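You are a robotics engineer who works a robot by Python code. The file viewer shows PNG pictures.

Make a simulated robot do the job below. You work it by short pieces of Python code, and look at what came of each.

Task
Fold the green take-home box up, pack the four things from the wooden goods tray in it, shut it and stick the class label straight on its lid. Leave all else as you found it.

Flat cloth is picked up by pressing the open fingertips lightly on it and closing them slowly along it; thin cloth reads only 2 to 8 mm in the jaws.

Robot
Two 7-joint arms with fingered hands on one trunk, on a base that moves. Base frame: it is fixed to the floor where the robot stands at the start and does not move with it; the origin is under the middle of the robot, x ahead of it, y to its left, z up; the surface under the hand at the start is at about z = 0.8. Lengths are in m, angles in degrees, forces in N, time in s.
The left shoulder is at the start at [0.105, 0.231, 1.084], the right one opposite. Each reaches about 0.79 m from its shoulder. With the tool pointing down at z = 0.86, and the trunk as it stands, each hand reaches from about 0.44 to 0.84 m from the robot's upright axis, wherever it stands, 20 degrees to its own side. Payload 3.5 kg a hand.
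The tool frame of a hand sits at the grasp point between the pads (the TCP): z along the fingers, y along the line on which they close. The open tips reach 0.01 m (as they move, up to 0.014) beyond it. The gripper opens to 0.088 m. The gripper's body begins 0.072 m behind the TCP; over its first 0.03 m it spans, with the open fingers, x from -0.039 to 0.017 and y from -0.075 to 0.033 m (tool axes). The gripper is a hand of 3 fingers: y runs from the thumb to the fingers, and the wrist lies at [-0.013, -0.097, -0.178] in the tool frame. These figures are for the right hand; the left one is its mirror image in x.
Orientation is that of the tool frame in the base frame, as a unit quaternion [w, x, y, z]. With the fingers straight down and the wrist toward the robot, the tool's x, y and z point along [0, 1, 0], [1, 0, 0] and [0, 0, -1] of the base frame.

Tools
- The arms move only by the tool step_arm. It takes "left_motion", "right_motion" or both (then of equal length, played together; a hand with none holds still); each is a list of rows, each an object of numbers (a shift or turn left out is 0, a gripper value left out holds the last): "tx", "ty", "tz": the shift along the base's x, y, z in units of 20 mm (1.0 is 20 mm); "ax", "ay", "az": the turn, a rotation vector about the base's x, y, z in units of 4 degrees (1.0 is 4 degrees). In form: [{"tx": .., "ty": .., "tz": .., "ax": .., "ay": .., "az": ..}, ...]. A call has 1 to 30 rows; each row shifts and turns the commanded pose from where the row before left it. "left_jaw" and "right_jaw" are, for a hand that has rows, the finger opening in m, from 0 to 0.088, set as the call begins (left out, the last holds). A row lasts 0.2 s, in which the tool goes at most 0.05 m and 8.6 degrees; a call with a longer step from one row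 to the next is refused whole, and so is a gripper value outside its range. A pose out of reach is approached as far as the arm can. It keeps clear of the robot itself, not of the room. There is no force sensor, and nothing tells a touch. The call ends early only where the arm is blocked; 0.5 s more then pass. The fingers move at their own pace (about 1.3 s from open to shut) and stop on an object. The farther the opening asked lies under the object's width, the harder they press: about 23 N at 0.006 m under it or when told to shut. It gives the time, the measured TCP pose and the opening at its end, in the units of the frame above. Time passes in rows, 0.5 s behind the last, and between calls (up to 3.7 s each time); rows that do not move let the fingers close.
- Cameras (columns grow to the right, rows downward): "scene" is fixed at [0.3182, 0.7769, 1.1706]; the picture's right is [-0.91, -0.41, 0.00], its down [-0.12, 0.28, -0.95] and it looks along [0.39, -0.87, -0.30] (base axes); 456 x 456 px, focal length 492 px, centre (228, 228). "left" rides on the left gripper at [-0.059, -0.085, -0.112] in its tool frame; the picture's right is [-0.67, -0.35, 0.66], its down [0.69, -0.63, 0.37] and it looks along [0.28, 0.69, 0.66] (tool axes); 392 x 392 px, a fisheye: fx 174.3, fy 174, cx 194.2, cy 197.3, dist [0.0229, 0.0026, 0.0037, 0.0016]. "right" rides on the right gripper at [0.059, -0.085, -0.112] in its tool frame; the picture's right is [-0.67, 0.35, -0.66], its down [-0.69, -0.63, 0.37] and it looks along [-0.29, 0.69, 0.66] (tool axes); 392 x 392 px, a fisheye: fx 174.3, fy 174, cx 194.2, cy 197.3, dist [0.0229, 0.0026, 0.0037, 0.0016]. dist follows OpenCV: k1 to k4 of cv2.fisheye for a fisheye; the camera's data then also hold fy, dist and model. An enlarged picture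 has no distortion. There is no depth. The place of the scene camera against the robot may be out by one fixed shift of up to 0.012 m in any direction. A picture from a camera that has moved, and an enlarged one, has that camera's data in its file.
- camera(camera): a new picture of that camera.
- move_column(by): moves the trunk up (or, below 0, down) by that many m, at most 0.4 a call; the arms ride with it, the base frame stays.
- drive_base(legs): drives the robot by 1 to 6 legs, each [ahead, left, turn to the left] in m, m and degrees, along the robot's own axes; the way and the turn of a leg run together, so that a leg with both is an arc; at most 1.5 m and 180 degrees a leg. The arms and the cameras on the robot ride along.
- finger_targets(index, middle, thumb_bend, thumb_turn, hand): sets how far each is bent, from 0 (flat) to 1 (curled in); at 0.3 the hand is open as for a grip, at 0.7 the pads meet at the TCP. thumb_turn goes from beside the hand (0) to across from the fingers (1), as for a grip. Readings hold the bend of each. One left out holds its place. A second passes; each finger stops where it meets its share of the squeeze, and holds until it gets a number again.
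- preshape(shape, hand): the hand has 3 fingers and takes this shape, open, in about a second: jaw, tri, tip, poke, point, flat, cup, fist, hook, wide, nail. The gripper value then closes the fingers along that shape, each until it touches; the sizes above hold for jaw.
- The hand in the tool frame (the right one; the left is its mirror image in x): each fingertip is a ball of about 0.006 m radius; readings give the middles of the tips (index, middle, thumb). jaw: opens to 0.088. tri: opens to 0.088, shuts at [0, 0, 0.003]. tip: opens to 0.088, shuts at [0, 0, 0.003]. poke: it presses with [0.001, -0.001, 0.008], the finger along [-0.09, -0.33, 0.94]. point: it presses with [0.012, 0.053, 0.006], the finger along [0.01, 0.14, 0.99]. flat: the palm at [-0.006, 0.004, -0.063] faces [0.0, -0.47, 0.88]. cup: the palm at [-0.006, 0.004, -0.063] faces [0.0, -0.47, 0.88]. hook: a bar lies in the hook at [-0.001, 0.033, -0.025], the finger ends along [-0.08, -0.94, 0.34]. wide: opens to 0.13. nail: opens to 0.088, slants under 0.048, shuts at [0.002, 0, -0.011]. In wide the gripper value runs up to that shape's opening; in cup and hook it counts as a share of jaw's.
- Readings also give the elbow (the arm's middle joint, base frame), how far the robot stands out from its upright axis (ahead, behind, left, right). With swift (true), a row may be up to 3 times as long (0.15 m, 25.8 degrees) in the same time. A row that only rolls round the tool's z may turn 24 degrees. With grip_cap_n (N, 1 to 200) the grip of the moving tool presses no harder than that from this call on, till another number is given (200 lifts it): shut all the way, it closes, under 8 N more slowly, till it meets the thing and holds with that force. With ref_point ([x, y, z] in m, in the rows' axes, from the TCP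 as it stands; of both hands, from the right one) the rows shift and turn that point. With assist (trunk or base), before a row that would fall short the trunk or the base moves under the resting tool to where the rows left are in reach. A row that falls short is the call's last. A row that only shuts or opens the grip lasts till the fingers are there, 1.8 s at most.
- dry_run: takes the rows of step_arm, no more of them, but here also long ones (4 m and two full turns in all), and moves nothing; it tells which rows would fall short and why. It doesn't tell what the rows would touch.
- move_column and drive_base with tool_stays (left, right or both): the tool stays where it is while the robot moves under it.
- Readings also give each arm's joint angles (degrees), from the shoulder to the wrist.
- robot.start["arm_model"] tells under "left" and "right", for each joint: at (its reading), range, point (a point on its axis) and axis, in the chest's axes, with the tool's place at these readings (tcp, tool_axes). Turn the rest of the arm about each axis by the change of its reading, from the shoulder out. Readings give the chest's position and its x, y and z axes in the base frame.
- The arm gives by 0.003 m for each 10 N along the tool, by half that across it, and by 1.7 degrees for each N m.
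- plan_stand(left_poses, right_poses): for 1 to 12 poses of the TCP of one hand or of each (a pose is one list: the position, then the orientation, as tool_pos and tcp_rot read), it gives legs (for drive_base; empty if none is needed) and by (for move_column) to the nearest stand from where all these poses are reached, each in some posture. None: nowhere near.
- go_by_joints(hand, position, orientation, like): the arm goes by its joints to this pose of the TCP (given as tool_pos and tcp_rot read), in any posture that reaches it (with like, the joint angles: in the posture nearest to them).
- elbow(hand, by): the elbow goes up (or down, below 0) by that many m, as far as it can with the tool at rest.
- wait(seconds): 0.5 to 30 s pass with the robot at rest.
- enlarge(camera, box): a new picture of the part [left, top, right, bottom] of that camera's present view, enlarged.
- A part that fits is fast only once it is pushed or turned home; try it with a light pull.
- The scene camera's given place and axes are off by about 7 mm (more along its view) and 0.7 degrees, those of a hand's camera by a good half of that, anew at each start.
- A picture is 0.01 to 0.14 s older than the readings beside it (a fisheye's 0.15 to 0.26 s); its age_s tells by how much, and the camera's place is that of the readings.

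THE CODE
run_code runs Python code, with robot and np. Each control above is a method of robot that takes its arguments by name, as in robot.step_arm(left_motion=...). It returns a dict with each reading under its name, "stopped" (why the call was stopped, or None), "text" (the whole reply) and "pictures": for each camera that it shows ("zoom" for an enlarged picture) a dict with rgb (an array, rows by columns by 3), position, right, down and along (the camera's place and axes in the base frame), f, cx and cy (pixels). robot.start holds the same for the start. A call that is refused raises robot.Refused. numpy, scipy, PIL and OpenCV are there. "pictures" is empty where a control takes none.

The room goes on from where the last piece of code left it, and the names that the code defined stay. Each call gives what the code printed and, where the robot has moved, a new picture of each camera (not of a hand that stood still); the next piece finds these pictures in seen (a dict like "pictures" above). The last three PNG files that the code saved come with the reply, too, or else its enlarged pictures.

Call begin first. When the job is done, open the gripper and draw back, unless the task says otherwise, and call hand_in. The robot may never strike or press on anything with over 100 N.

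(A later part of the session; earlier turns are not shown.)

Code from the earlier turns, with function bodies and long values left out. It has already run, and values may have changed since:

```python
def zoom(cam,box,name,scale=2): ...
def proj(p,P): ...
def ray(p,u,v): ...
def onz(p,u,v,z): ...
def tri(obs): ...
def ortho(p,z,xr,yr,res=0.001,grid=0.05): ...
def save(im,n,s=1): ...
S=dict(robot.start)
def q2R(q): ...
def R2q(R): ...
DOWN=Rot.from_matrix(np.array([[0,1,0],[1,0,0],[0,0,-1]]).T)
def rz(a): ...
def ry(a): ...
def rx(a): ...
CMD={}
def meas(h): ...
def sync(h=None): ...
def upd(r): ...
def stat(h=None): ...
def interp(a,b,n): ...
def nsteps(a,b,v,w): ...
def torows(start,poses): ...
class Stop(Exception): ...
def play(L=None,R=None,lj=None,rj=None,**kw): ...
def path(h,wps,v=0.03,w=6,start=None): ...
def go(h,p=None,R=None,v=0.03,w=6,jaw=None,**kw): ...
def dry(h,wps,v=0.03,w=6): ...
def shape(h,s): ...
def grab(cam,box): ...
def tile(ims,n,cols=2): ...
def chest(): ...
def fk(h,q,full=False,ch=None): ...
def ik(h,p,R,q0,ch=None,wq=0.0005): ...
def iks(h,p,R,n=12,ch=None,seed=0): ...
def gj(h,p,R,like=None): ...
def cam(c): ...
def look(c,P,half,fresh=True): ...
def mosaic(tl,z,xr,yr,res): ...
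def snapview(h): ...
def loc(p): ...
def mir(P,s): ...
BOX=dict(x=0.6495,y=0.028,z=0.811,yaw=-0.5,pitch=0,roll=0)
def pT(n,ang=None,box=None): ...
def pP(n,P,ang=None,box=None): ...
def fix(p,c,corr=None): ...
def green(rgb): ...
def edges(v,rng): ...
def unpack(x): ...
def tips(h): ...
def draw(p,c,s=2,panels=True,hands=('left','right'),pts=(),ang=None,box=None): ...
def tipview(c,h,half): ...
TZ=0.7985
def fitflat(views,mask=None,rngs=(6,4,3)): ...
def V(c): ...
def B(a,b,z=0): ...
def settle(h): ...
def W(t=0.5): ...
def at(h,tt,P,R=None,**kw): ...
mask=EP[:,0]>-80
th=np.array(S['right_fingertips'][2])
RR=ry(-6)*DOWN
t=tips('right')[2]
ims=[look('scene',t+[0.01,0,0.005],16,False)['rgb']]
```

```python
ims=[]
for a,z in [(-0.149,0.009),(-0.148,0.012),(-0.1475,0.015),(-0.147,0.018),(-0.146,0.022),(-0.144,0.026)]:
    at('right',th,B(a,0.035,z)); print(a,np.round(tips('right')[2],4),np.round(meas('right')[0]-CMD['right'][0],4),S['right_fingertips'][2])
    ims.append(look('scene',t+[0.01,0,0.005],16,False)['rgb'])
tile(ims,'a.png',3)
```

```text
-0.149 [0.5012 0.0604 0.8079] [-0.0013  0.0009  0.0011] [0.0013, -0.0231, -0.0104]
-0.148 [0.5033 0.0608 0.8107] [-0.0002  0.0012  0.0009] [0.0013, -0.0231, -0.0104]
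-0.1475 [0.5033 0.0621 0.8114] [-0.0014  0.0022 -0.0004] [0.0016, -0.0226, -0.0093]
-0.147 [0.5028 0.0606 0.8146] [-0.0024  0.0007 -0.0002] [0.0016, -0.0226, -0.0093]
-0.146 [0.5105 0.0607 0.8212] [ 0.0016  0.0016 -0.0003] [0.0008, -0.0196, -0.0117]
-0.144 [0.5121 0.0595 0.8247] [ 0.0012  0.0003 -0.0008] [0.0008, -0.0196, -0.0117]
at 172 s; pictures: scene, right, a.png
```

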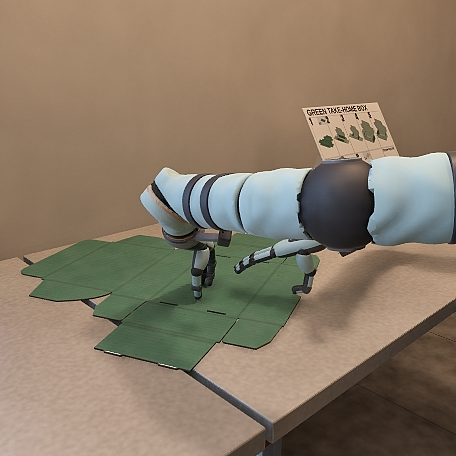

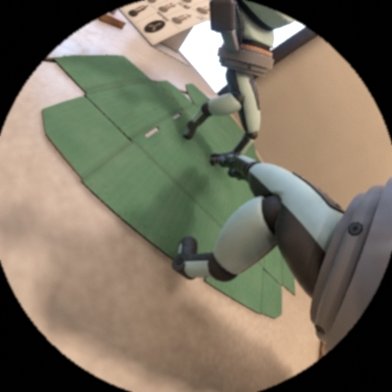

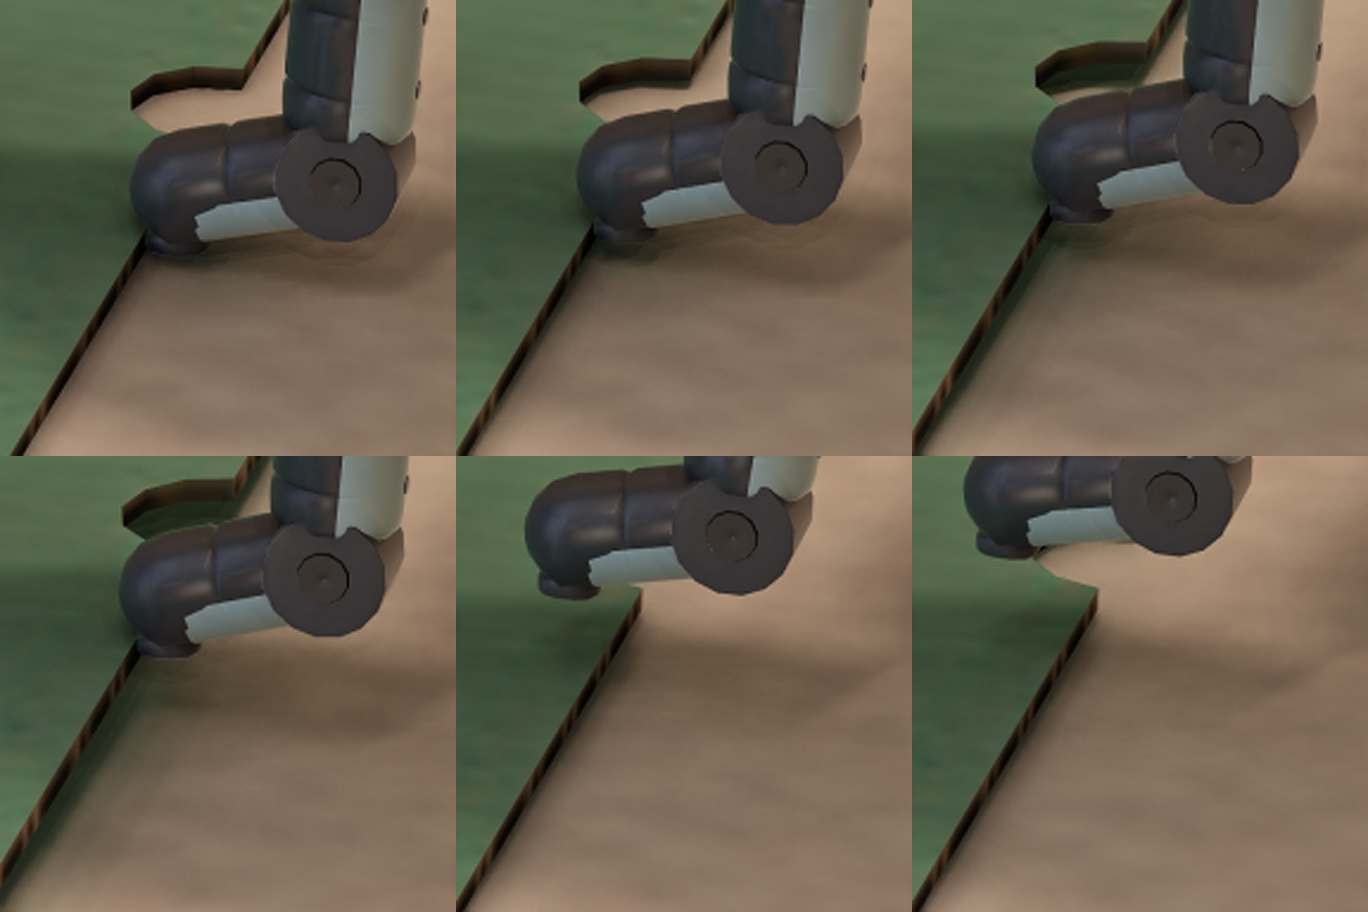

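```python
play(L=path('left',[(CMD['left'][0]+[0,0,0.05],None)],v=0.015),R=path('right',[(CMD['right'][0]+[-0.03,-0.02,0.05],None)],v=0.015))
sync(); shape('right','jaw')
play(L=path('left',[([0.55,0.25,1.05],rz(-95)*ry(10)*DOWN)]),R=path('right',[([0.5,-0.2,1.05],rz(95)*ry(10)*DOWN)]),lj=0.06,rj=0.06)
stat()
vl,vr,vs=V('left'),V('right'),V('scene')
fitflat([vl,vr,vs],rngs=(8,6,4,3))
tile([ortho(fix(vl,'left'),TZ,(0.0,1.1),(-0.6,0.6),0.002,0.1),ortho(fix(vr,'right'),TZ,(0.0,1.1),(-0.6,0.6),0.002,0.1),ortho(fix(vl,'left'),0,(-1.5,1.25),(-1.5,1.5),0.005,0.5),ortho(fix(vr,'right'),0,(-1.5,1.25),(-1.5,1.5),0.005,0.5)],'a.png')
```

```text
right jaw [0.31, 0.28, 0.33, 0.99] [[0.0052, 0.0487, 0.0032], [-0.009, 0.0527, 0.0027], [0.0006, -0.0493, 0.0016]] 0.0828
left pos [0.5484 0.2484 1.0496] err mm [-1.6 -1.6 -0.4] rot err [ 0.3 -0.1  0.2] open 0.0585 jaw q [112.5, 73.6, -75.7, 78.8, 164.9, -110.2, -24.2]
right pos [ 0.4999 -0.1992  1.0522] err mm [-0.1  0.8  2.2] rot err [0.3 0.  0.4] open 0.0589 jaw q [85.8, 60.3, -27.1, 93.2, 160.1, -135.4, 14.9]
box {'x': 0.6611, 'y': 0.0298, 'z': 0.8015, 'yaw': 1.951, 'pitch': 0.0, 'roll': 0.0} 516 0.36
at 178 s; pictures: scene, right, left, a.png
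```

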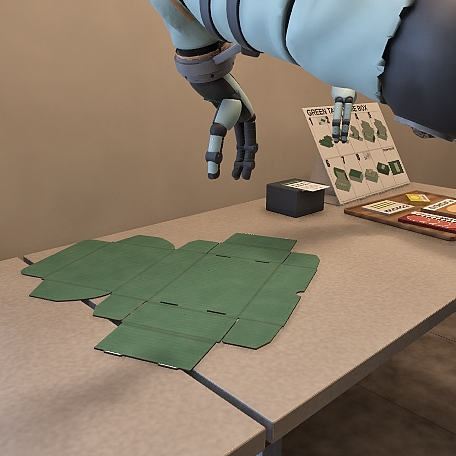

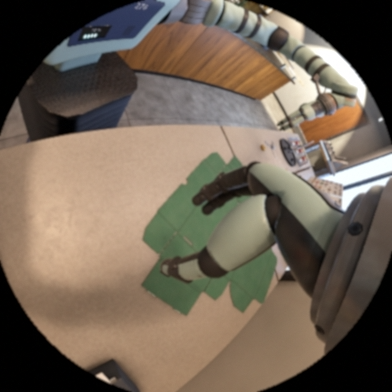

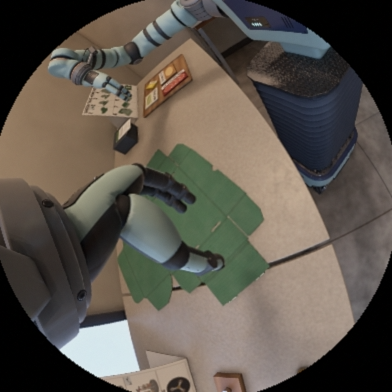

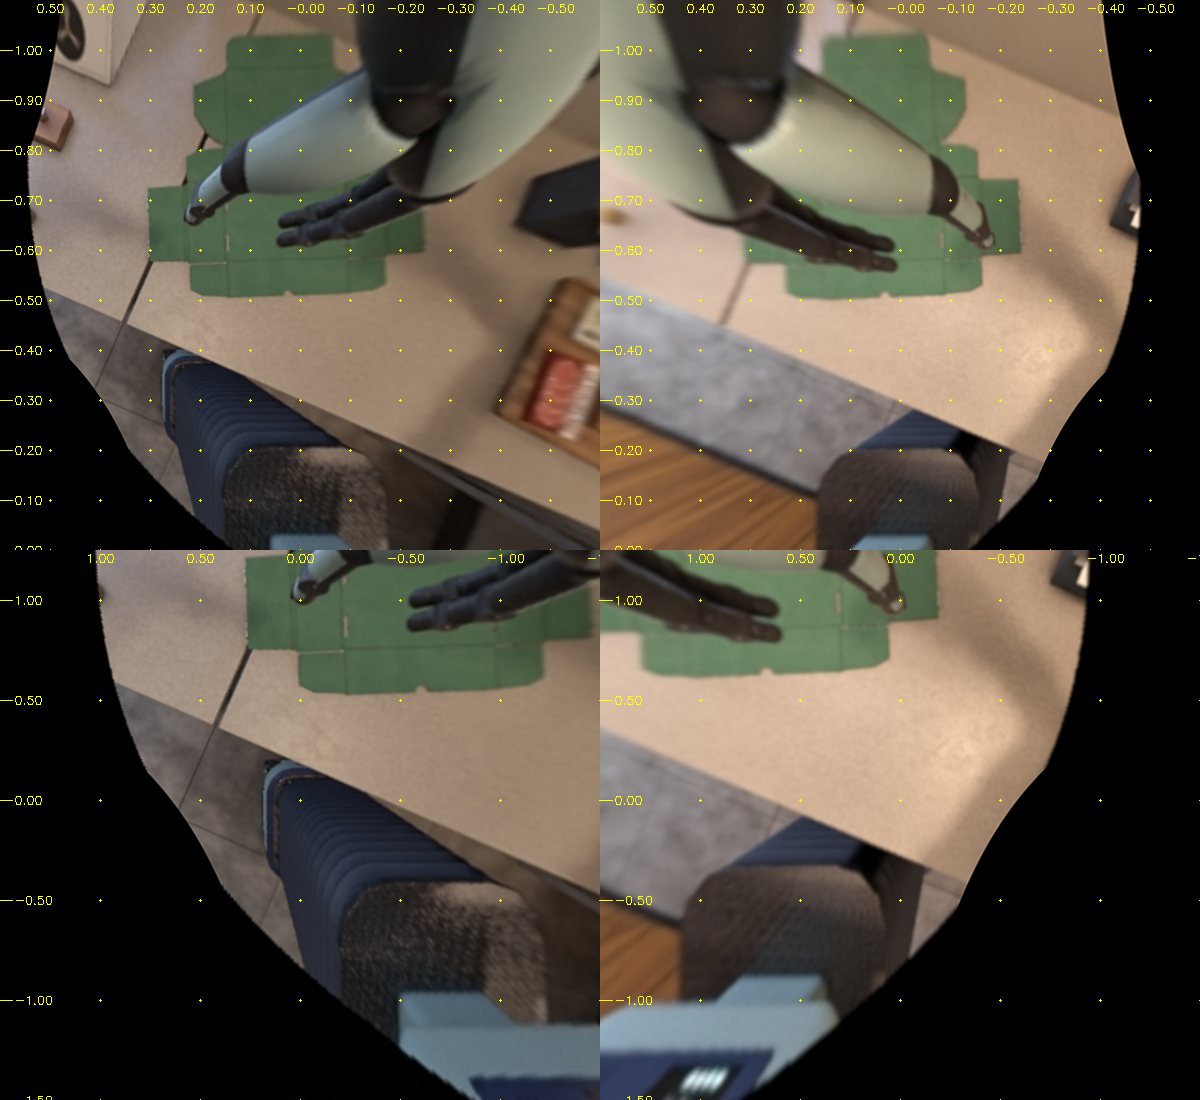

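```python
pr=fix(vr,'right')
for u,v in [(140,69),(180,74),(220,84),(260,98)]: print(np.round(onz(pr,u,v,0),2))
z1=zoom('scene',[250,280,456,456],'a.png',1.5)
pl=fix(vl,'left')
for u,v in [(331,243),(296,165),(250,103),(213,59)]: print(np.round(onz(pl,u,v,TZ),3))
for u,v in [(219,125),(130,127),(30,141)]: print(np.round(onz(pr,u,v,TZ),3))
ps=fix(vs,'scene')
for u,v in [(274,424),(456,295),(25,257),(265,198)]: print(np.round(onz(ps,u,v,TZ),3))
```

```text
[-0.63  1.21  0.  ]
[-0.43  1.77  0.  ]
[-0.11  2.56  0.  ]
[0.46 4.   0.  ]
[0.458 0.357 0.798]
[0.383 0.194 0.798]
[ 0.294 -0.03   0.798]
[ 0.136 -0.377  0.798]
[0.445 0.353 0.798]
[0.302 0.008 0.798]
[ 0.201 -0.221  0.798]
[0.452 0.349 0.798]
[ 0.272 -0.083  0.798]
[1.078 0.076 0.798]
[ 0.798 -0.596  0.798]
at 178 s; pictures: a.png
```

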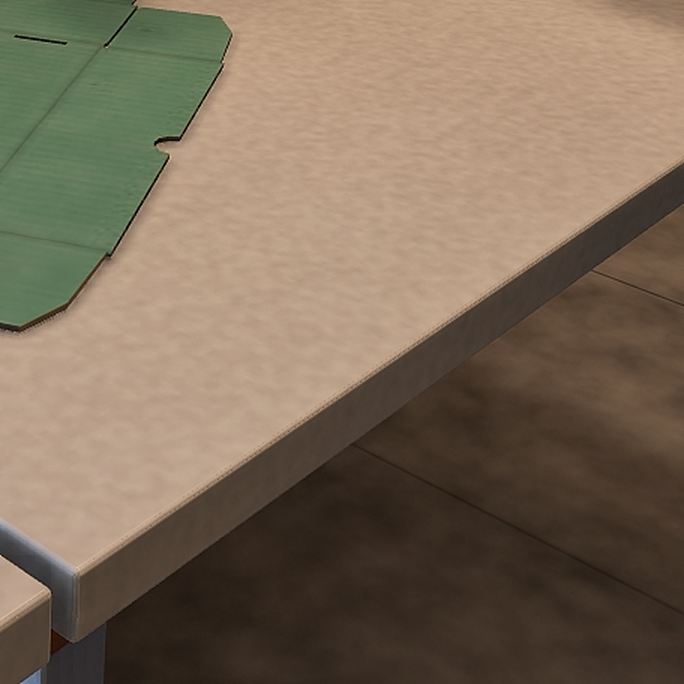

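```python
TY=-23.0
def T(s,t,z=0): return rz(TY).apply([s,t,0])+[0,0,TZ+z]
def toT(p): return rz(-TY).apply(np.array(p)-[0,0,TZ])
def drive(legs,**kw):
    r=upd(robot.drive_base(legs=legs,**kw)); sync(); print(r['stopped'],S['robot x, y, heading']); return r
play(L=path('left',[([0.55,0.25,1.0],rz(-30)*DOWN)]),R=path('right',[([0.55,-0.2,1.0],rz(30)*DOWN)]))
drive([[-0.098,0,0],[0,0.204,0],[0,0,-23.3]])
stat()
vl,vr,vs=V('left'),V('right'),V('scene')
for v in (vl,vr,vs): fitflat([v])
tile([draw(look('scene',meas('right')[0],30),'scene',1.5),draw(vl,'left',1.75)],'a.png')
```

```text
None [-0.0969, 0.2075, -23.5]
left pos [0.5054 0.2154 1.0011] err mm [0. 0. 0.] rot err [0. 0. 0.] open 0.0585 jaw q [108.9, 90.2, -80.2, 110.6, 116.4, -65.8, 35.4]
right pos [ 0.327  -0.1988  1.0002] err mm [0. 0. 0.] rot err [0. 0. 0.] open 0.0589 jaw q [71.0, 63.1, -21.6, 110.3, 110.1, -108.7, 57.9]
box {'x': 0.6616, 'y': 0.0307, 'z': 0.8015, 'yaw': 2.2136, 'pitch': 0.0, 'roll': 0.0} 148 0.18
box {'x': 0.6603, 'y': 0.0334, 'z': 0.8015, 'yaw': 2.3146, 'pitch': 0.0, 'roll': 0.0} 203 0.36
box {'x': 0.6619, 'y': 0.0294, 'z': 0.8015, 'yaw': 2.0187, 'pitch': 0.0, 'roll': 0.0} 218 0.2
at 185 s; pictures: scene, right, left, a.png
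```

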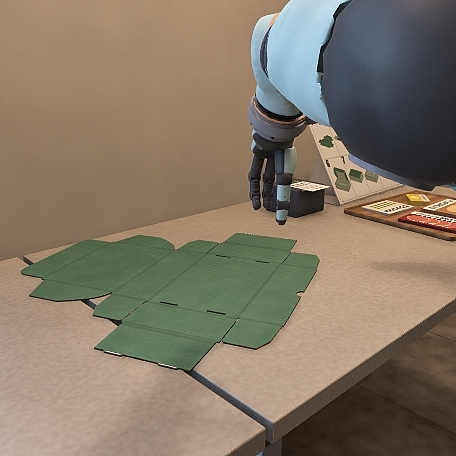

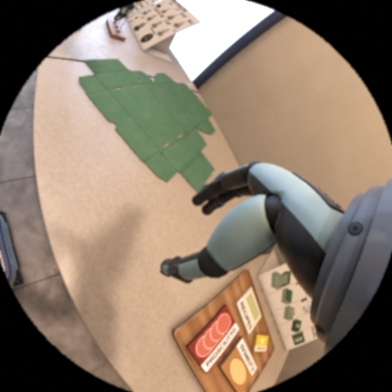

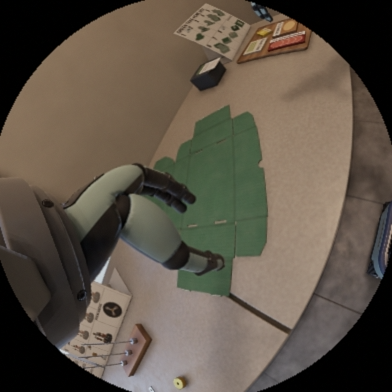

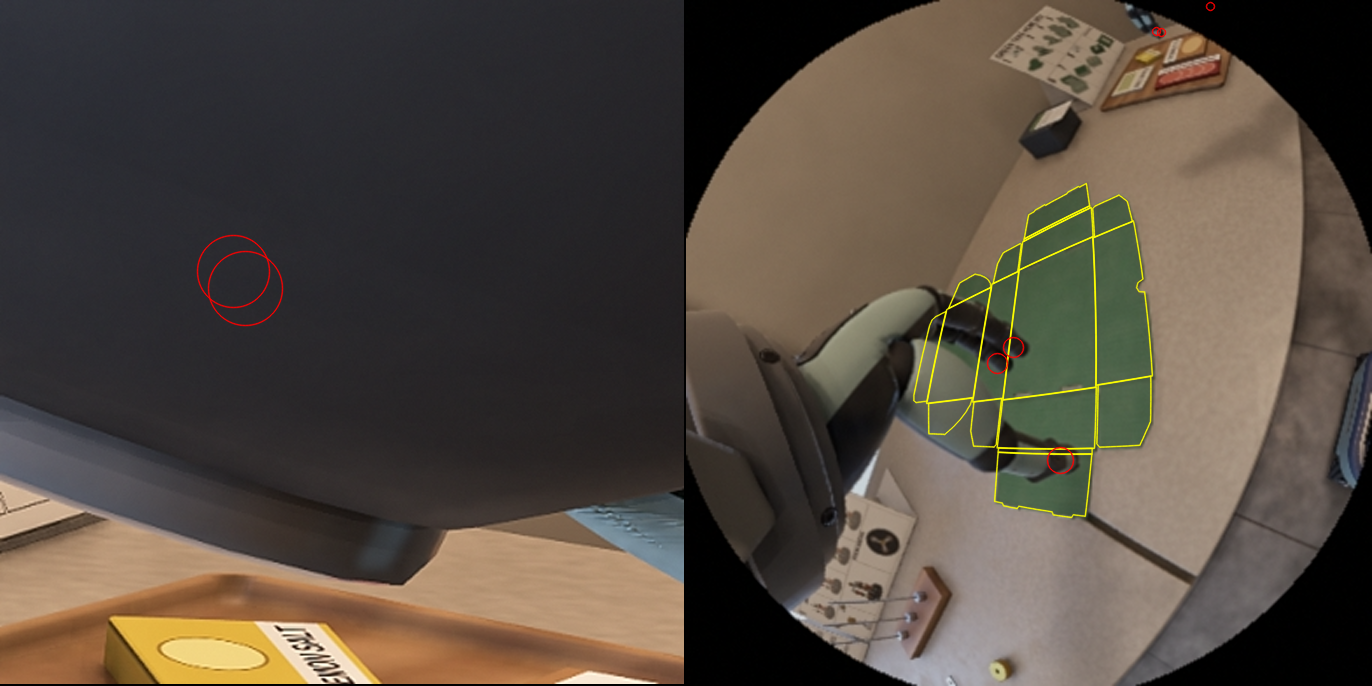

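```python
def both(pl,Rl,pr,Rr,v=0.03,w=6,**kw):
    a=(CMD['left'][0] if pl is None else np.array(pl,float),Rl or CMD['left'][1]); b=(CMD['right'][0] if pr is None else np.array(pr,float),Rr or CMD['right'][1])
    n=max(nsteps(CMD['left'],a,v,w),nsteps(CMD['right'],b,v,w))
    return play(L=interp(CMD['left'],a,n),R=interp(CMD['right'],b,n),**kw)
def settle2():
    a,b=CMD['left'],CMD['right']; sync(); both(a[0],a[1],b[0],b[1])
def BR(y=0): return rz(BOX['yaw']+y)*DOWN
dry('right',[(B(-0.06,-0.11,0.01),BR(15))]); dry('left',[(B(-0.05,0.11,0.01),BR(-45))])
both(B(-0.05,0.11,0.05),BR(-45),B(-0.06,-0.11,0.05),BR(15),lj=0.075,rj=0.075); settle2()
for z in [0.016,0.012,0.009]:
    both(B(-0.05,0.11,z),None,B(-0.06,-0.11,z),None,v=0.012)
    print(z,[ (np.round(tips(h)[:,2],4),np.round(meas(h)[0]-CMD[h][0],4)) for h in ('left','right')])
```

```text
right hand would fall short: row 2 (row 2: the arm is stretched; short by 0.031 m and 1.0 degrees; the last pose is in reach with the trunk moved by -0.05 m; with assist the robot looks for a place from which the rows are in reach)
right fingertips at the last pose, as now bent (base frame): [[0.637, -0.067, 0.806], [0.642, -0.08, 0.807], [0.57, -0.093, 0.808]]
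every row is in reach
left fingertips at the last pose, as now bent (base frame): [[0.631, 0.108, 0.804], [0.641, 0.118, 0.803], [0.582, 0.161, 0.805]]
0.016 [(array([0.8098, 0.8091, 0.8106]), array([ 0.001 , -0.0005, -0.0022])), (array([0.8317, 0.833 , 0.8338]), array([-0.0189, -0.0064,  0.0216]))]
0.012 [(array([0.81  , 0.81  , 0.8093]), array([ 0.0013, -0.001 ,  0.0016])), (array([0.8282, 0.8296, 0.8302]), array([-0.02  , -0.0067,  0.0221]))]
0.009 [(array([0.8081, 0.8092, 0.8077]), array([-0.0005, -0.0009,  0.0038])), (array([0.8237, 0.8251, 0.8256]), array([-0.0217, -0.0064,  0.0205]))]
at 192 s; pictures: scene, right, left
```

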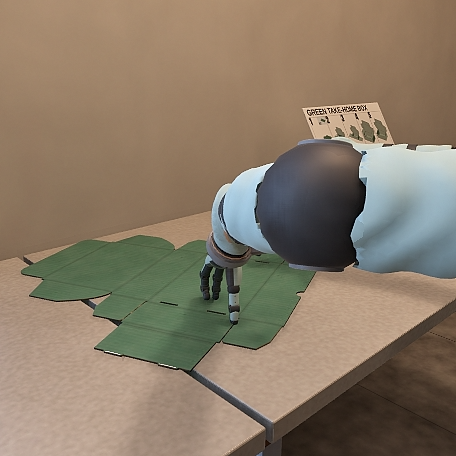

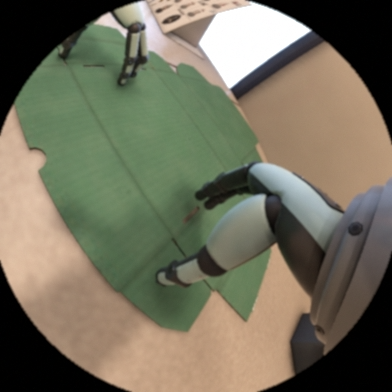

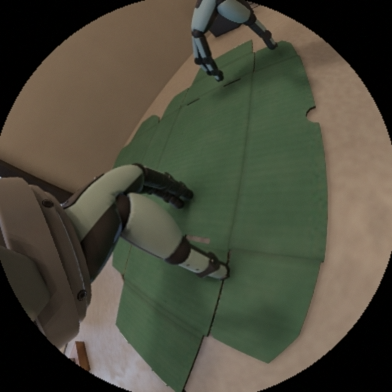

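```python
def play(L=None,R=None,lj=None,rj=None,**kw):
    paths={k:v for k,v in (('left',L),('right',R)) if v}
    n=max(len(v) for v in paths.values())
    for k in paths: paths[k]=paths[k]+[paths[k][-1]]*(n-len(paths[k]))
    for i in range(0,n,30):
        a=dict(kw)
        for k in paths: a[k+'_motion']=torows(CMD[k],paths[k][i:i+30])
        if i==0:
            if lj is not None: a['left_jaw']=lj
            if rj is not None: a['right_jaw']=rj
        r=upd(robot.step_arm(**a))
        for k in paths: CMD[k]=paths[k][i:i+30][-1]
        bad=[l for l in r['text'].split('\n') if 'reach' in l or 'short' in l or 'block' in l]
        if r['stopped'] or bad:
            print('STOPPED:',r['stopped'],bad); stat()
            for k in paths: sync(k)
            raise Stop(r['stopped'])
    return r
sync('right'); go('right',B(-0.11,-0.09,0.03),BR(5)); settle('right')
for z in [0.014,0.010]:
    go('right',B(-0.11,-0.09,z),v=0.01); print(z,[ (np.round(tips(h)[:,2],4),np.round(meas(h)[0]-CMD[h][0],4)) for h in ('left','right')])
def slide(c1,yaw1,hands=('left','right'),v=0.012,w=2):
    c0=np.array([BOX['x'],BOX['y'],0]); c1=np.array([c1[0],c1[1],0]); dy=yaw1-BOX['yaw']
    n=int(np.ceil(max(np.linalg.norm(c1-c0)/v,abs(dy)/w,1))); P={}
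    for h in hands:
        p,R=CMD[h]; P[h]=[(c0+(c1-c0)*f+rz(dy*f).apply(p-c0),rz(dy*f)*R) for f in np.arange(1,n+1)/n]
    play(L=P.get('left'),R=P.get('right')); BOX.update(x=c1[0],y=c1[1],yaw=yaw1)
slide(T(0.55,0.24),-8)
stat()
tile([draw(V('right'),'right',1.75),draw(V('left'),'left',1.75)],'a.png')
```

```text
0.014 [(array([0.8084, 0.8102, 0.8096]), array([ 0.0003, -0.0021,  0.0047])), (array([0.8083, 0.8095, 0.8103]), array([ 0.0017, -0.0011,  0.0001]))]
0.01 [(array([0.8084, 0.8102, 0.8096]), array([-0.0002, -0.0019,  0.0048])), (array([0.807 , 0.8082, 0.808 ]), array([ 0.    , -0.0012,  0.0023]))]
left pos [0.568  0.1229 0.8112] err mm [2.2 1.  3.7] rot err [-0.5 -0.8  0.4] open 0.0752 jaw q [91.6, 63.6, -86.2, 89.9, 87.3, -43.5, 37.9]
right pos [ 0.4791 -0.0677  0.8117] err mm [0.5 0.1 3.2] rot err [ 0.2 -1.1  0.1] open 0.0746 jaw q [68.0, 23.0, -36.4, 84.0, 59.0, -92.8, 59.2]
at 197 s; pictures: scene, right, left, a.png
```

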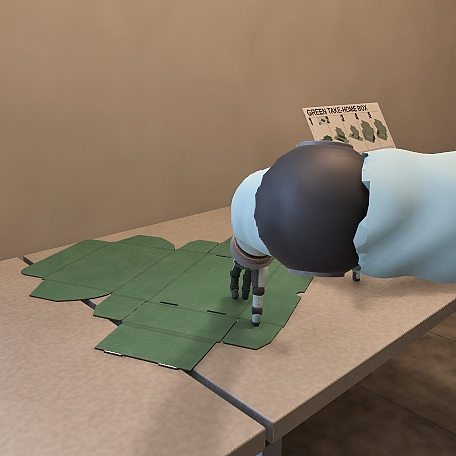

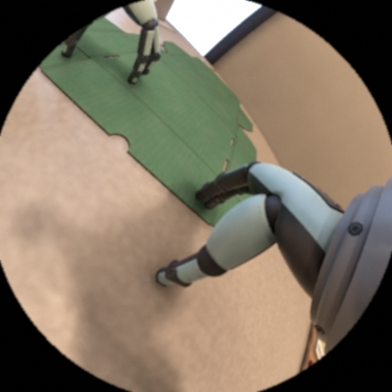

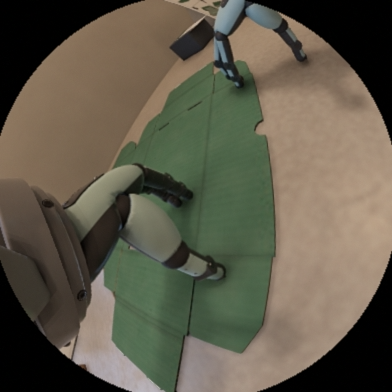

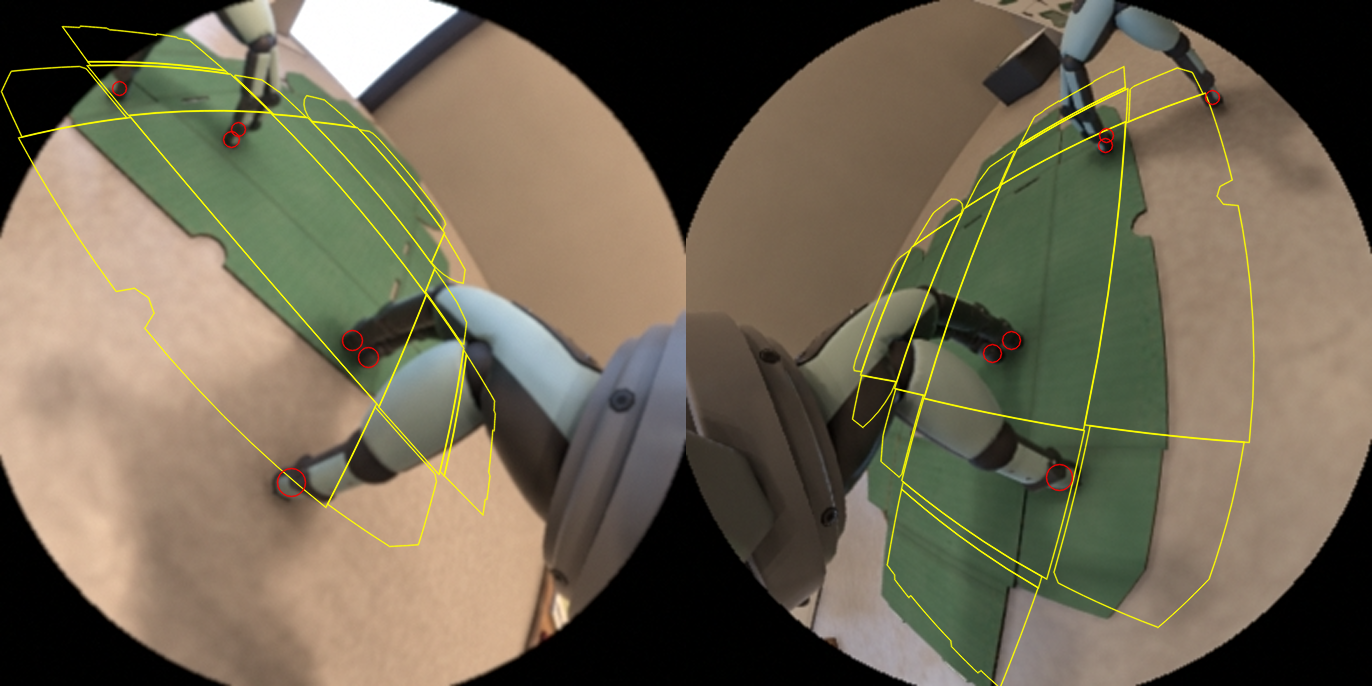

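```python
both(CMD['left'][0]+[0,0,0.04],None,CMD['right'][0]+[0,0,0.04],None,v=0.015); sync()
both(CMD['left'][0]+[0,0,0.06],None,CMD['right'][0]+[0,0,0.06],None)
BOX.update(x=0.6615,y=0.0297,yaw=2.0)
fitflat([V('left'),V('right'),V('scene')])
drive([[0.13,0,0]])
shape('left','point'); shape('right','point'); W(1); print(S['left_fingertips'],S['right_fingertips'])
til=np.array(S['left_fingertips'][0]); tir=np.array(S['right_fingertips'][0])
def tp(tt,P,R): return np.array(P)-R.apply(tt)
Rl=BR(-35); Rr=BR(-10)
dry('left',[(tp(til,B(0.09,0.21,0.05),Rl),Rl),(tp(til,B(0.09,0.21,0.005),Rl),Rl)])
dry('right',[(tp(tir,B(0.09,-0.21,0.05),Rr),Rr),(tp(tir,B(0.09,-0.21,0.005),Rr),Rr)])
```

```text
box {'x': 0.6602, 'y': 0.0301, 'z': 0.8015, 'yaw': 1.8962, 'pitch': 0.0, 'roll': 0.0} 443 0.4
None [0.0255, 0.1538, -23.6]
left point [0.26, 0.97, 1.0, 0.63] [[-0.0113, 0.0533, 0.0005], [0.0078, -0.0071, -0.0445], [-0.015, 0.0292, -0.0228]] 0.0003
right point [0.28, 0.97, 0.99, 0.63] [[0.0119, 0.0528, 0.0], [-0.0076, -0.0075, -0.0434], [0.0157, 0.0287, -0.0231]] 0.0001
[[-0.0119, 0.0497, 0.0025], [0.0076, -0.0062, -0.0479], [-0.015, 0.0261, -0.0233]] [[0.0119, 0.0528, 0.0], [-0.0081, -0.0061, -0.0481], [0.0152, 0.0261, -0.023]]
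every row is in reach
left fingertips at the last pose, as now bent (base frame): [[0.744, 0.244, 0.805], [0.707, 0.291, 0.855], [0.722, 0.254, 0.83]]
every row is in reach
right fingertips at the last pose, as now bent (base frame): [[0.757, -0.175, 0.804], [0.696, -0.187, 0.852], [0.73, -0.169, 0.827]]
at 205 s; pictures: scene, right, left
```

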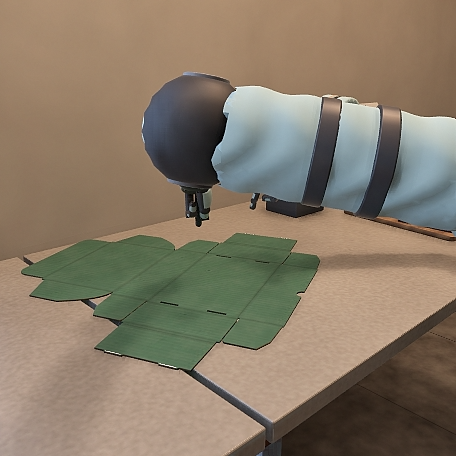

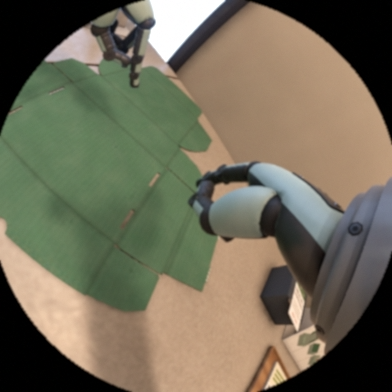

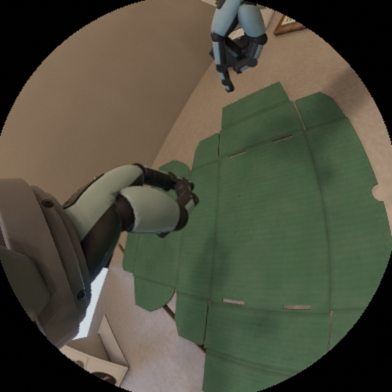

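```python
def tipboth(Pl,Pr,Rl=None,Rr=None,**kw):
    Rl=Rl or CMD['left'][1]; Rr=Rr or CMD['right'][1]
    return both(tp(til,Pl,Rl),Rl,tp(tir,Pr,Rr),Rr,**kw)
tipboth(B(0.092,0.206,0.04),B(0.092,-0.206,0.04),Rl,Rr); settle2()
tipboth(B(0.092,0.206,0.0075),B(0.092,-0.206,0.0075),v=0.01)
tipboth(B(0.081,0.200,0.0075),B(0.081,-0.200,0.0075),v=0.006)
print(tips('left')[0],tips('right')[0])
slide(T(0.56,0.24),-8)
stat()
tile([draw(V('right'),'right',1.75),draw(V('left'),'left',1.75)],'a.png')
```

```text
[0.73666251 0.23079233 0.80793976] [ 0.74746835 -0.16829392  0.80638701]
left pos [0.6883 0.2304 0.8084] err mm [-0.8 -1.1 -0.1] rot err [-0.1  0.2  0.3] open 0.0808 point q [83.4, 87.1, -85.6, 102.1, 88.4, -37.2, 33.6]
right pos [ 0.6089 -0.2028  0.8065] err mm [ 1.2 -0.6  0.5] rot err [-0.  -0.2  0. ] open 0.0808 point q [68.9, 27.3, -34.8, 77.5, 56.7, -93.0, 66.5]
at 213 s; pictures: scene, right, left, a.png
```

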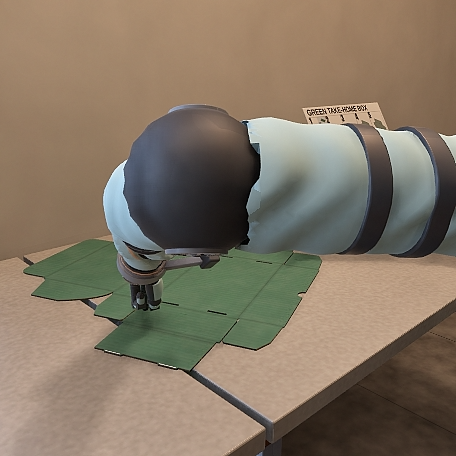

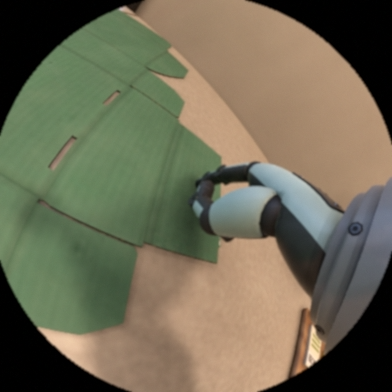

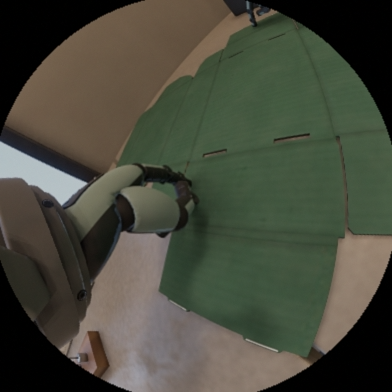

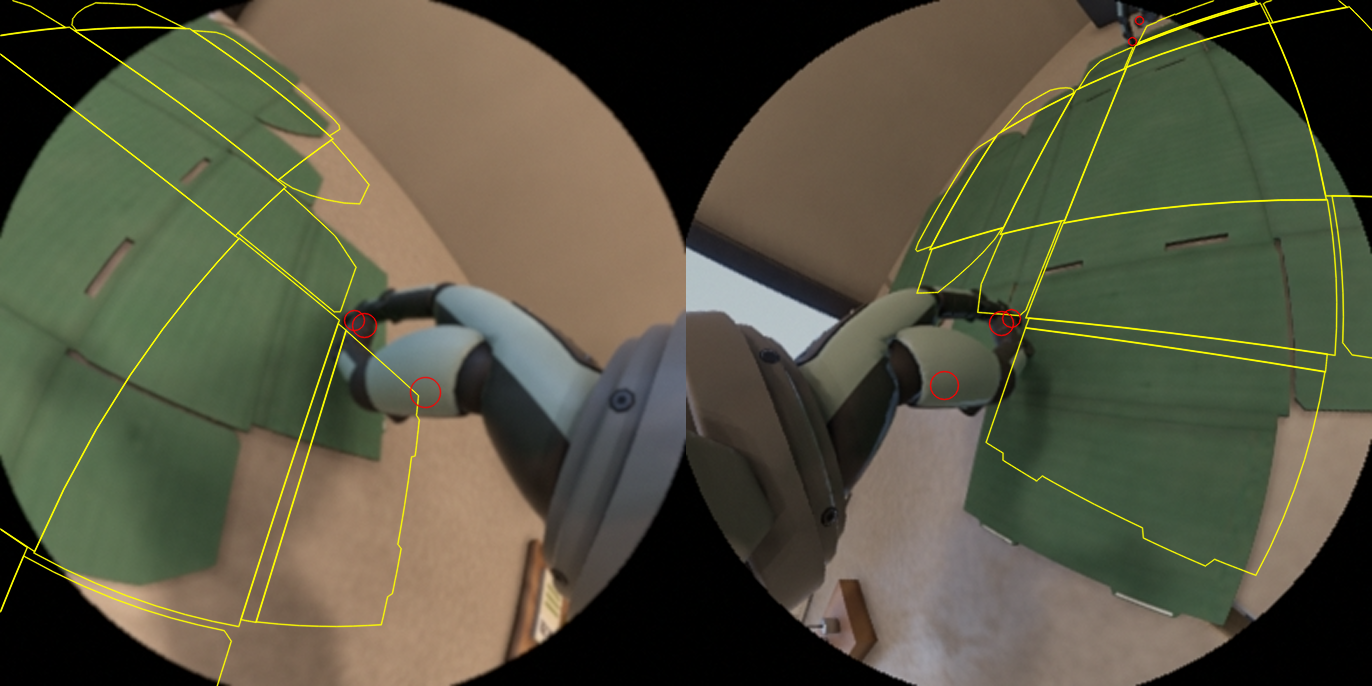

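```python
both(CMD['left'][0]+[0,0,0.035],None,CMD['right'][0]+[0,0,0.035],None,v=0.015); sync()
BOX.update(x=0.659,y=0.0297,yaw=1.5)
fitflat([V('left'),V('right'),V('scene')],rngs=(8,6,4,3))
tipboth(B(0.094,0.212,0.035),B(0.094,-0.208,0.035),BR(-35),BR(-10)); settle2()
for z in [0.008,0.006,0.004,0.002]:
    tipboth(B(0.094,0.222,z),B(0.094,-0.208,z),v=0.01)
    print(z,[ (np.round(tips(h)[0,2],4),np.round(meas(h)[0]-CMD[h][0],4),S[h+'_fingertips'][0]) for h in ('left','right')])
```

```text
box {'x': 0.6586, 'y': 0.029, 'z': 0.8015, 'yaw': 1.1967, 'pitch': 0.0, 'roll': 0.0} 289 0.23
0.008 [(np.float64(0.8099), array([0.0008, 0.0008, 0.001 ]), [-0.0108, 0.0526, 0.0001]), (np.float64(0.8085), array([ 0.0017, -0.0007,  0.0016]), [0.0117, 0.0531, -0.0008])]
0.006 [(np.float64(0.8089), array([0.0016, 0.0007, 0.002 ]), [-0.0108, 0.0526, 0.0001]), (np.float64(0.8084), array([ 0.0006, -0.0018,  0.0035]), [0.0117, 0.0531, -0.0008])]
0.004 [(np.float64(0.8065), array([ 0.0016, -0.0003,  0.0016]), [-0.0108, 0.0526, 0.0001]), (np.float64(0.8061), array([-0.0007, -0.0007,  0.0031]), [0.0117, 0.0531, -0.0008])]
0.002 [(np.float64(0.8053), array([0.0014, 0.0008, 0.0022]), [-0.0108, 0.0526, 0.0001]), (np.float64(0.8044), array([ 0.0002, -0.0001,  0.0042]), [0.0126, 0.0527, 0.0001])]
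at 220 s; pictures: scene, right, left
```

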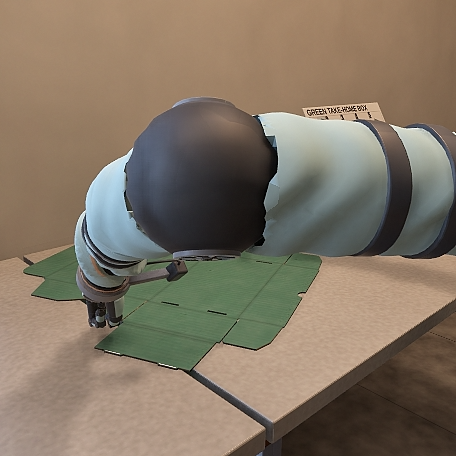

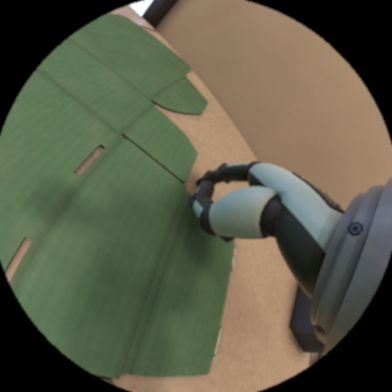

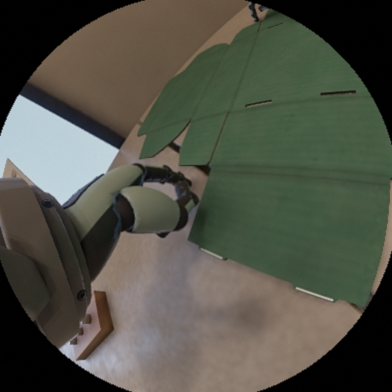

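```python
nv=rz(TY).apply([1,0,0]); tv=rz(TY).apply([0,1,0]); ez=np.array([0,0,1.])
both(CMD['left'][0]-0.001*ez,None,CMD['right'][0]-0.0005*ez,None)
both(CMD['left'][0]-0.03*nv,None,CMD['right'][0]-0.07*nv,None,v=0.006)
print([ (np.round(tips(h)[0],4),np.round(meas(h)[0]-CMD[h][0],4),S[h+'_fingertips'][0]) for h in ('left','right')])
tile([draw(V('right'),'right',1.75),draw(V('left'),'left',1.75)],'a.png')
```

```text
[(array([0.7238, 0.2654, 0.8039]), array([0.0004, 0.0014, 0.0019]), [-0.0108, 0.0526, 0.0001]), (array([ 0.6892, -0.1514,  0.8037]), array([-0.0027, -0.0007,  0.0037]), [0.0109, 0.0524, 0.0002])]
at 224 s; pictures: scene, right, left, a.png
```

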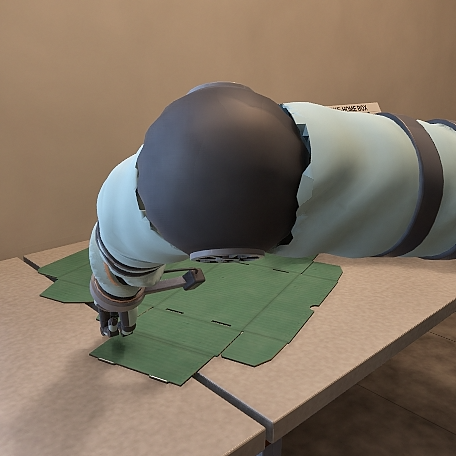

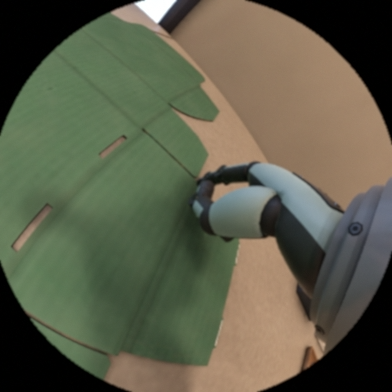

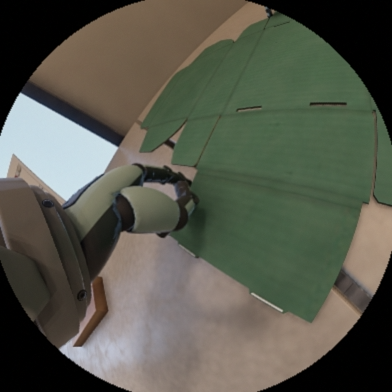

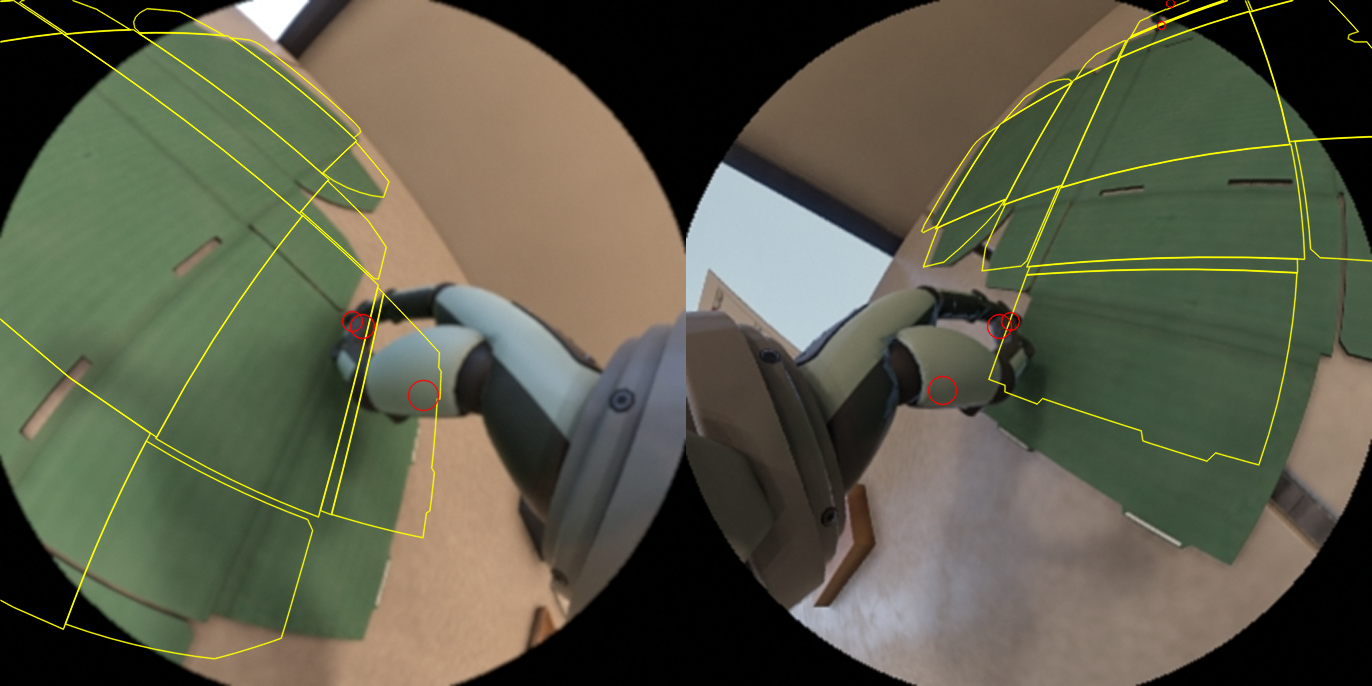

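```python
def Tt(h): return np.round(toT(tips(h)[0]),4)
def tipcmd(h,tt): return CMD[h][0]+CMD[h][1].apply(tt)
zl=tipcmd('left',til)[2]-TZ; zr=tipcmd('right',tir)[2]-TZ; print(zl,zr,Tt('left'),Tt('right'))
tipboth(T(0.56,0.527,zl),T(0.625,0.112,zr),v=0.008)
tipboth(T(0.555,0.527,zl),T(0.555,0.104,zr),rz(TY-25)*DOWN,rz(TY+15)*DOWN,v=0.008,w=2)
BOX.update(x=T(0.474,0.305)[0],y=T(0.474,0.305)[1],yaw=-23)
fitflat([V('left'),V('right'),V('scene')],rngs=(10,8,6,4,3)); print(toT([BOX['x'],BOX['y'],TZ]),Tt('left'),Tt('right'))
tile([draw(V('right'),'right',1.75),draw(V('left'),'left',1.75)],'a.png')
```

```text
0.0010000000000000009 0.0015000000000000568 [0.5625 0.5271 0.0054] [0.6935 0.1299 0.0052]
box {'x': 0.5564, 'y': 0.0961, 'z': 0.8015, 'yaw': -23.9364, 'pitch': 0.0, 'roll': 0.0} 290 0.36
[0.47462797 0.30588321 0.        ] [0.5571 0.5271 0.0053] [0.5523 0.1032 0.006 ]
at 229 s; pictures: scene, right, left, a.png
```

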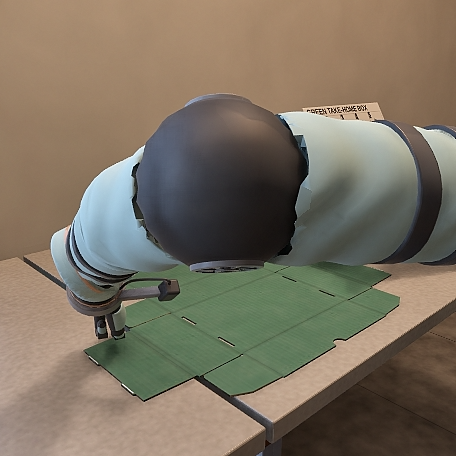

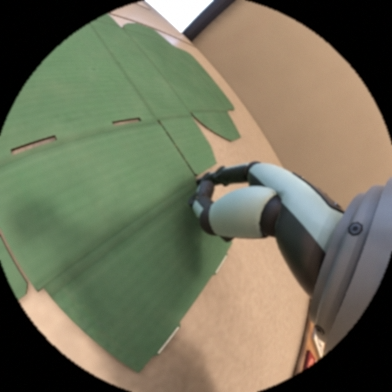

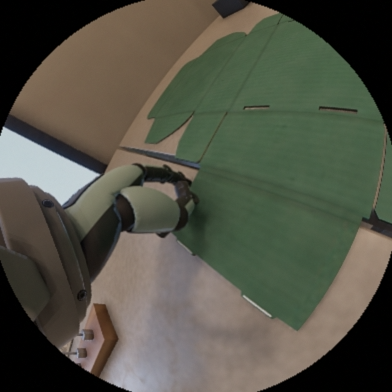

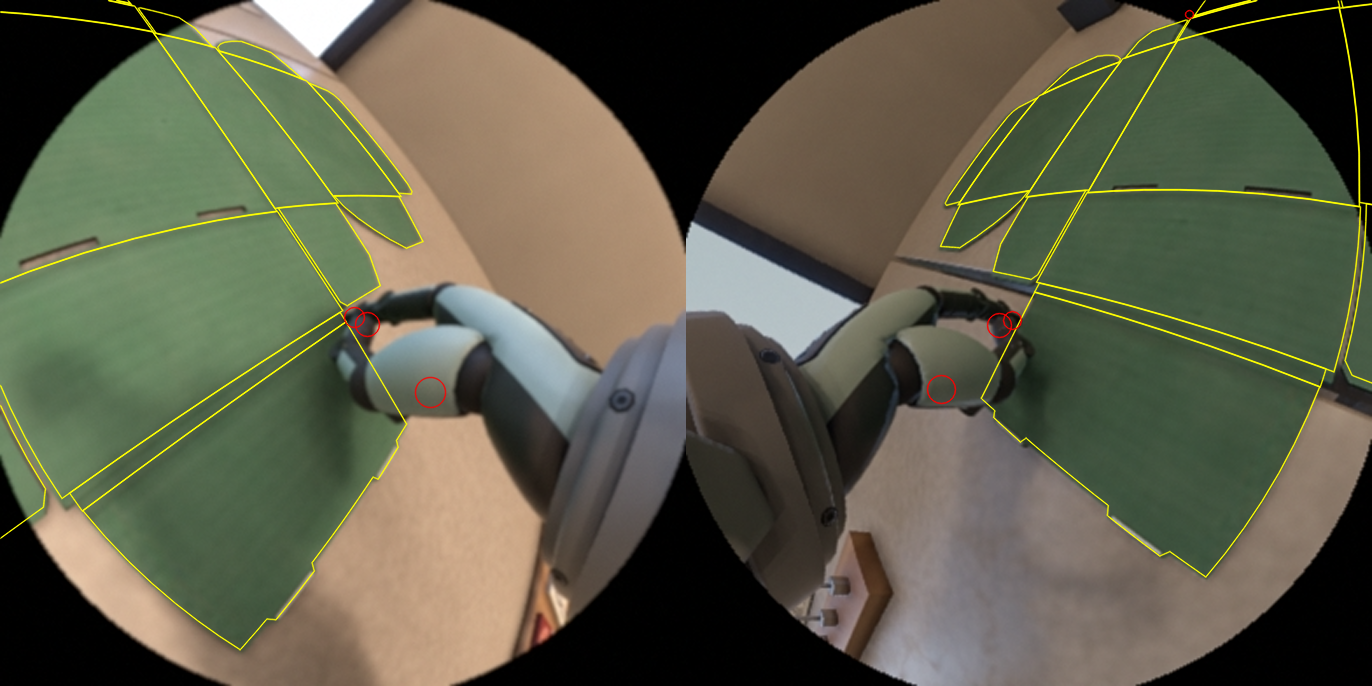

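```python
tipboth(T(0.557,0.506,zl+0.0015),T(0.557,0.100,zr),v=0.006)
tipboth(T(0.553,0.485,zl+0.0015),T(0.555,0.080,zr),v=0.005)
tipboth(T(0.550,0.470,zl),T(0.552,0.066,zr),v=0.005)
print(Tt('left'),Tt('right'))
tipboth(T(0.53,0.35,zl),T(0.532,-0.054,zr),v=0.008)
print(Tt('left'),Tt('right'))
BOX.update(x=T(0.45,0.15)[0],y=T(0.45,0.15)[1],yaw=-23)
fitflat([V('left'),V('right'),V('scene')],rngs=(10,8,6,4,3)); print(toT([BOX['x'],BOX['y'],TZ]),Tt('left'),Tt('right'))
tile([draw(V('right'),'right',1.75),draw(V('left'),'left',1.75)],'a.png')
```

```text
[0.5544 0.472  0.0074] [0.5514 0.0646 0.0056]
[0.5342 0.3502 0.0092] [ 0.5297 -0.0572  0.0047]
box {'x': 0.5401, 'y': 0.0633, 'z': 0.8015, 'yaw': -23.6264, 'pitch': 0.0, 'roll': 0.0} 119 0.37
[0.47247807 0.26927713 0.        ] [0.5342 0.3502 0.0092] [ 0.5297 -0.0572  0.0047]
at 237 s; pictures: scene, right, left, a.png
```

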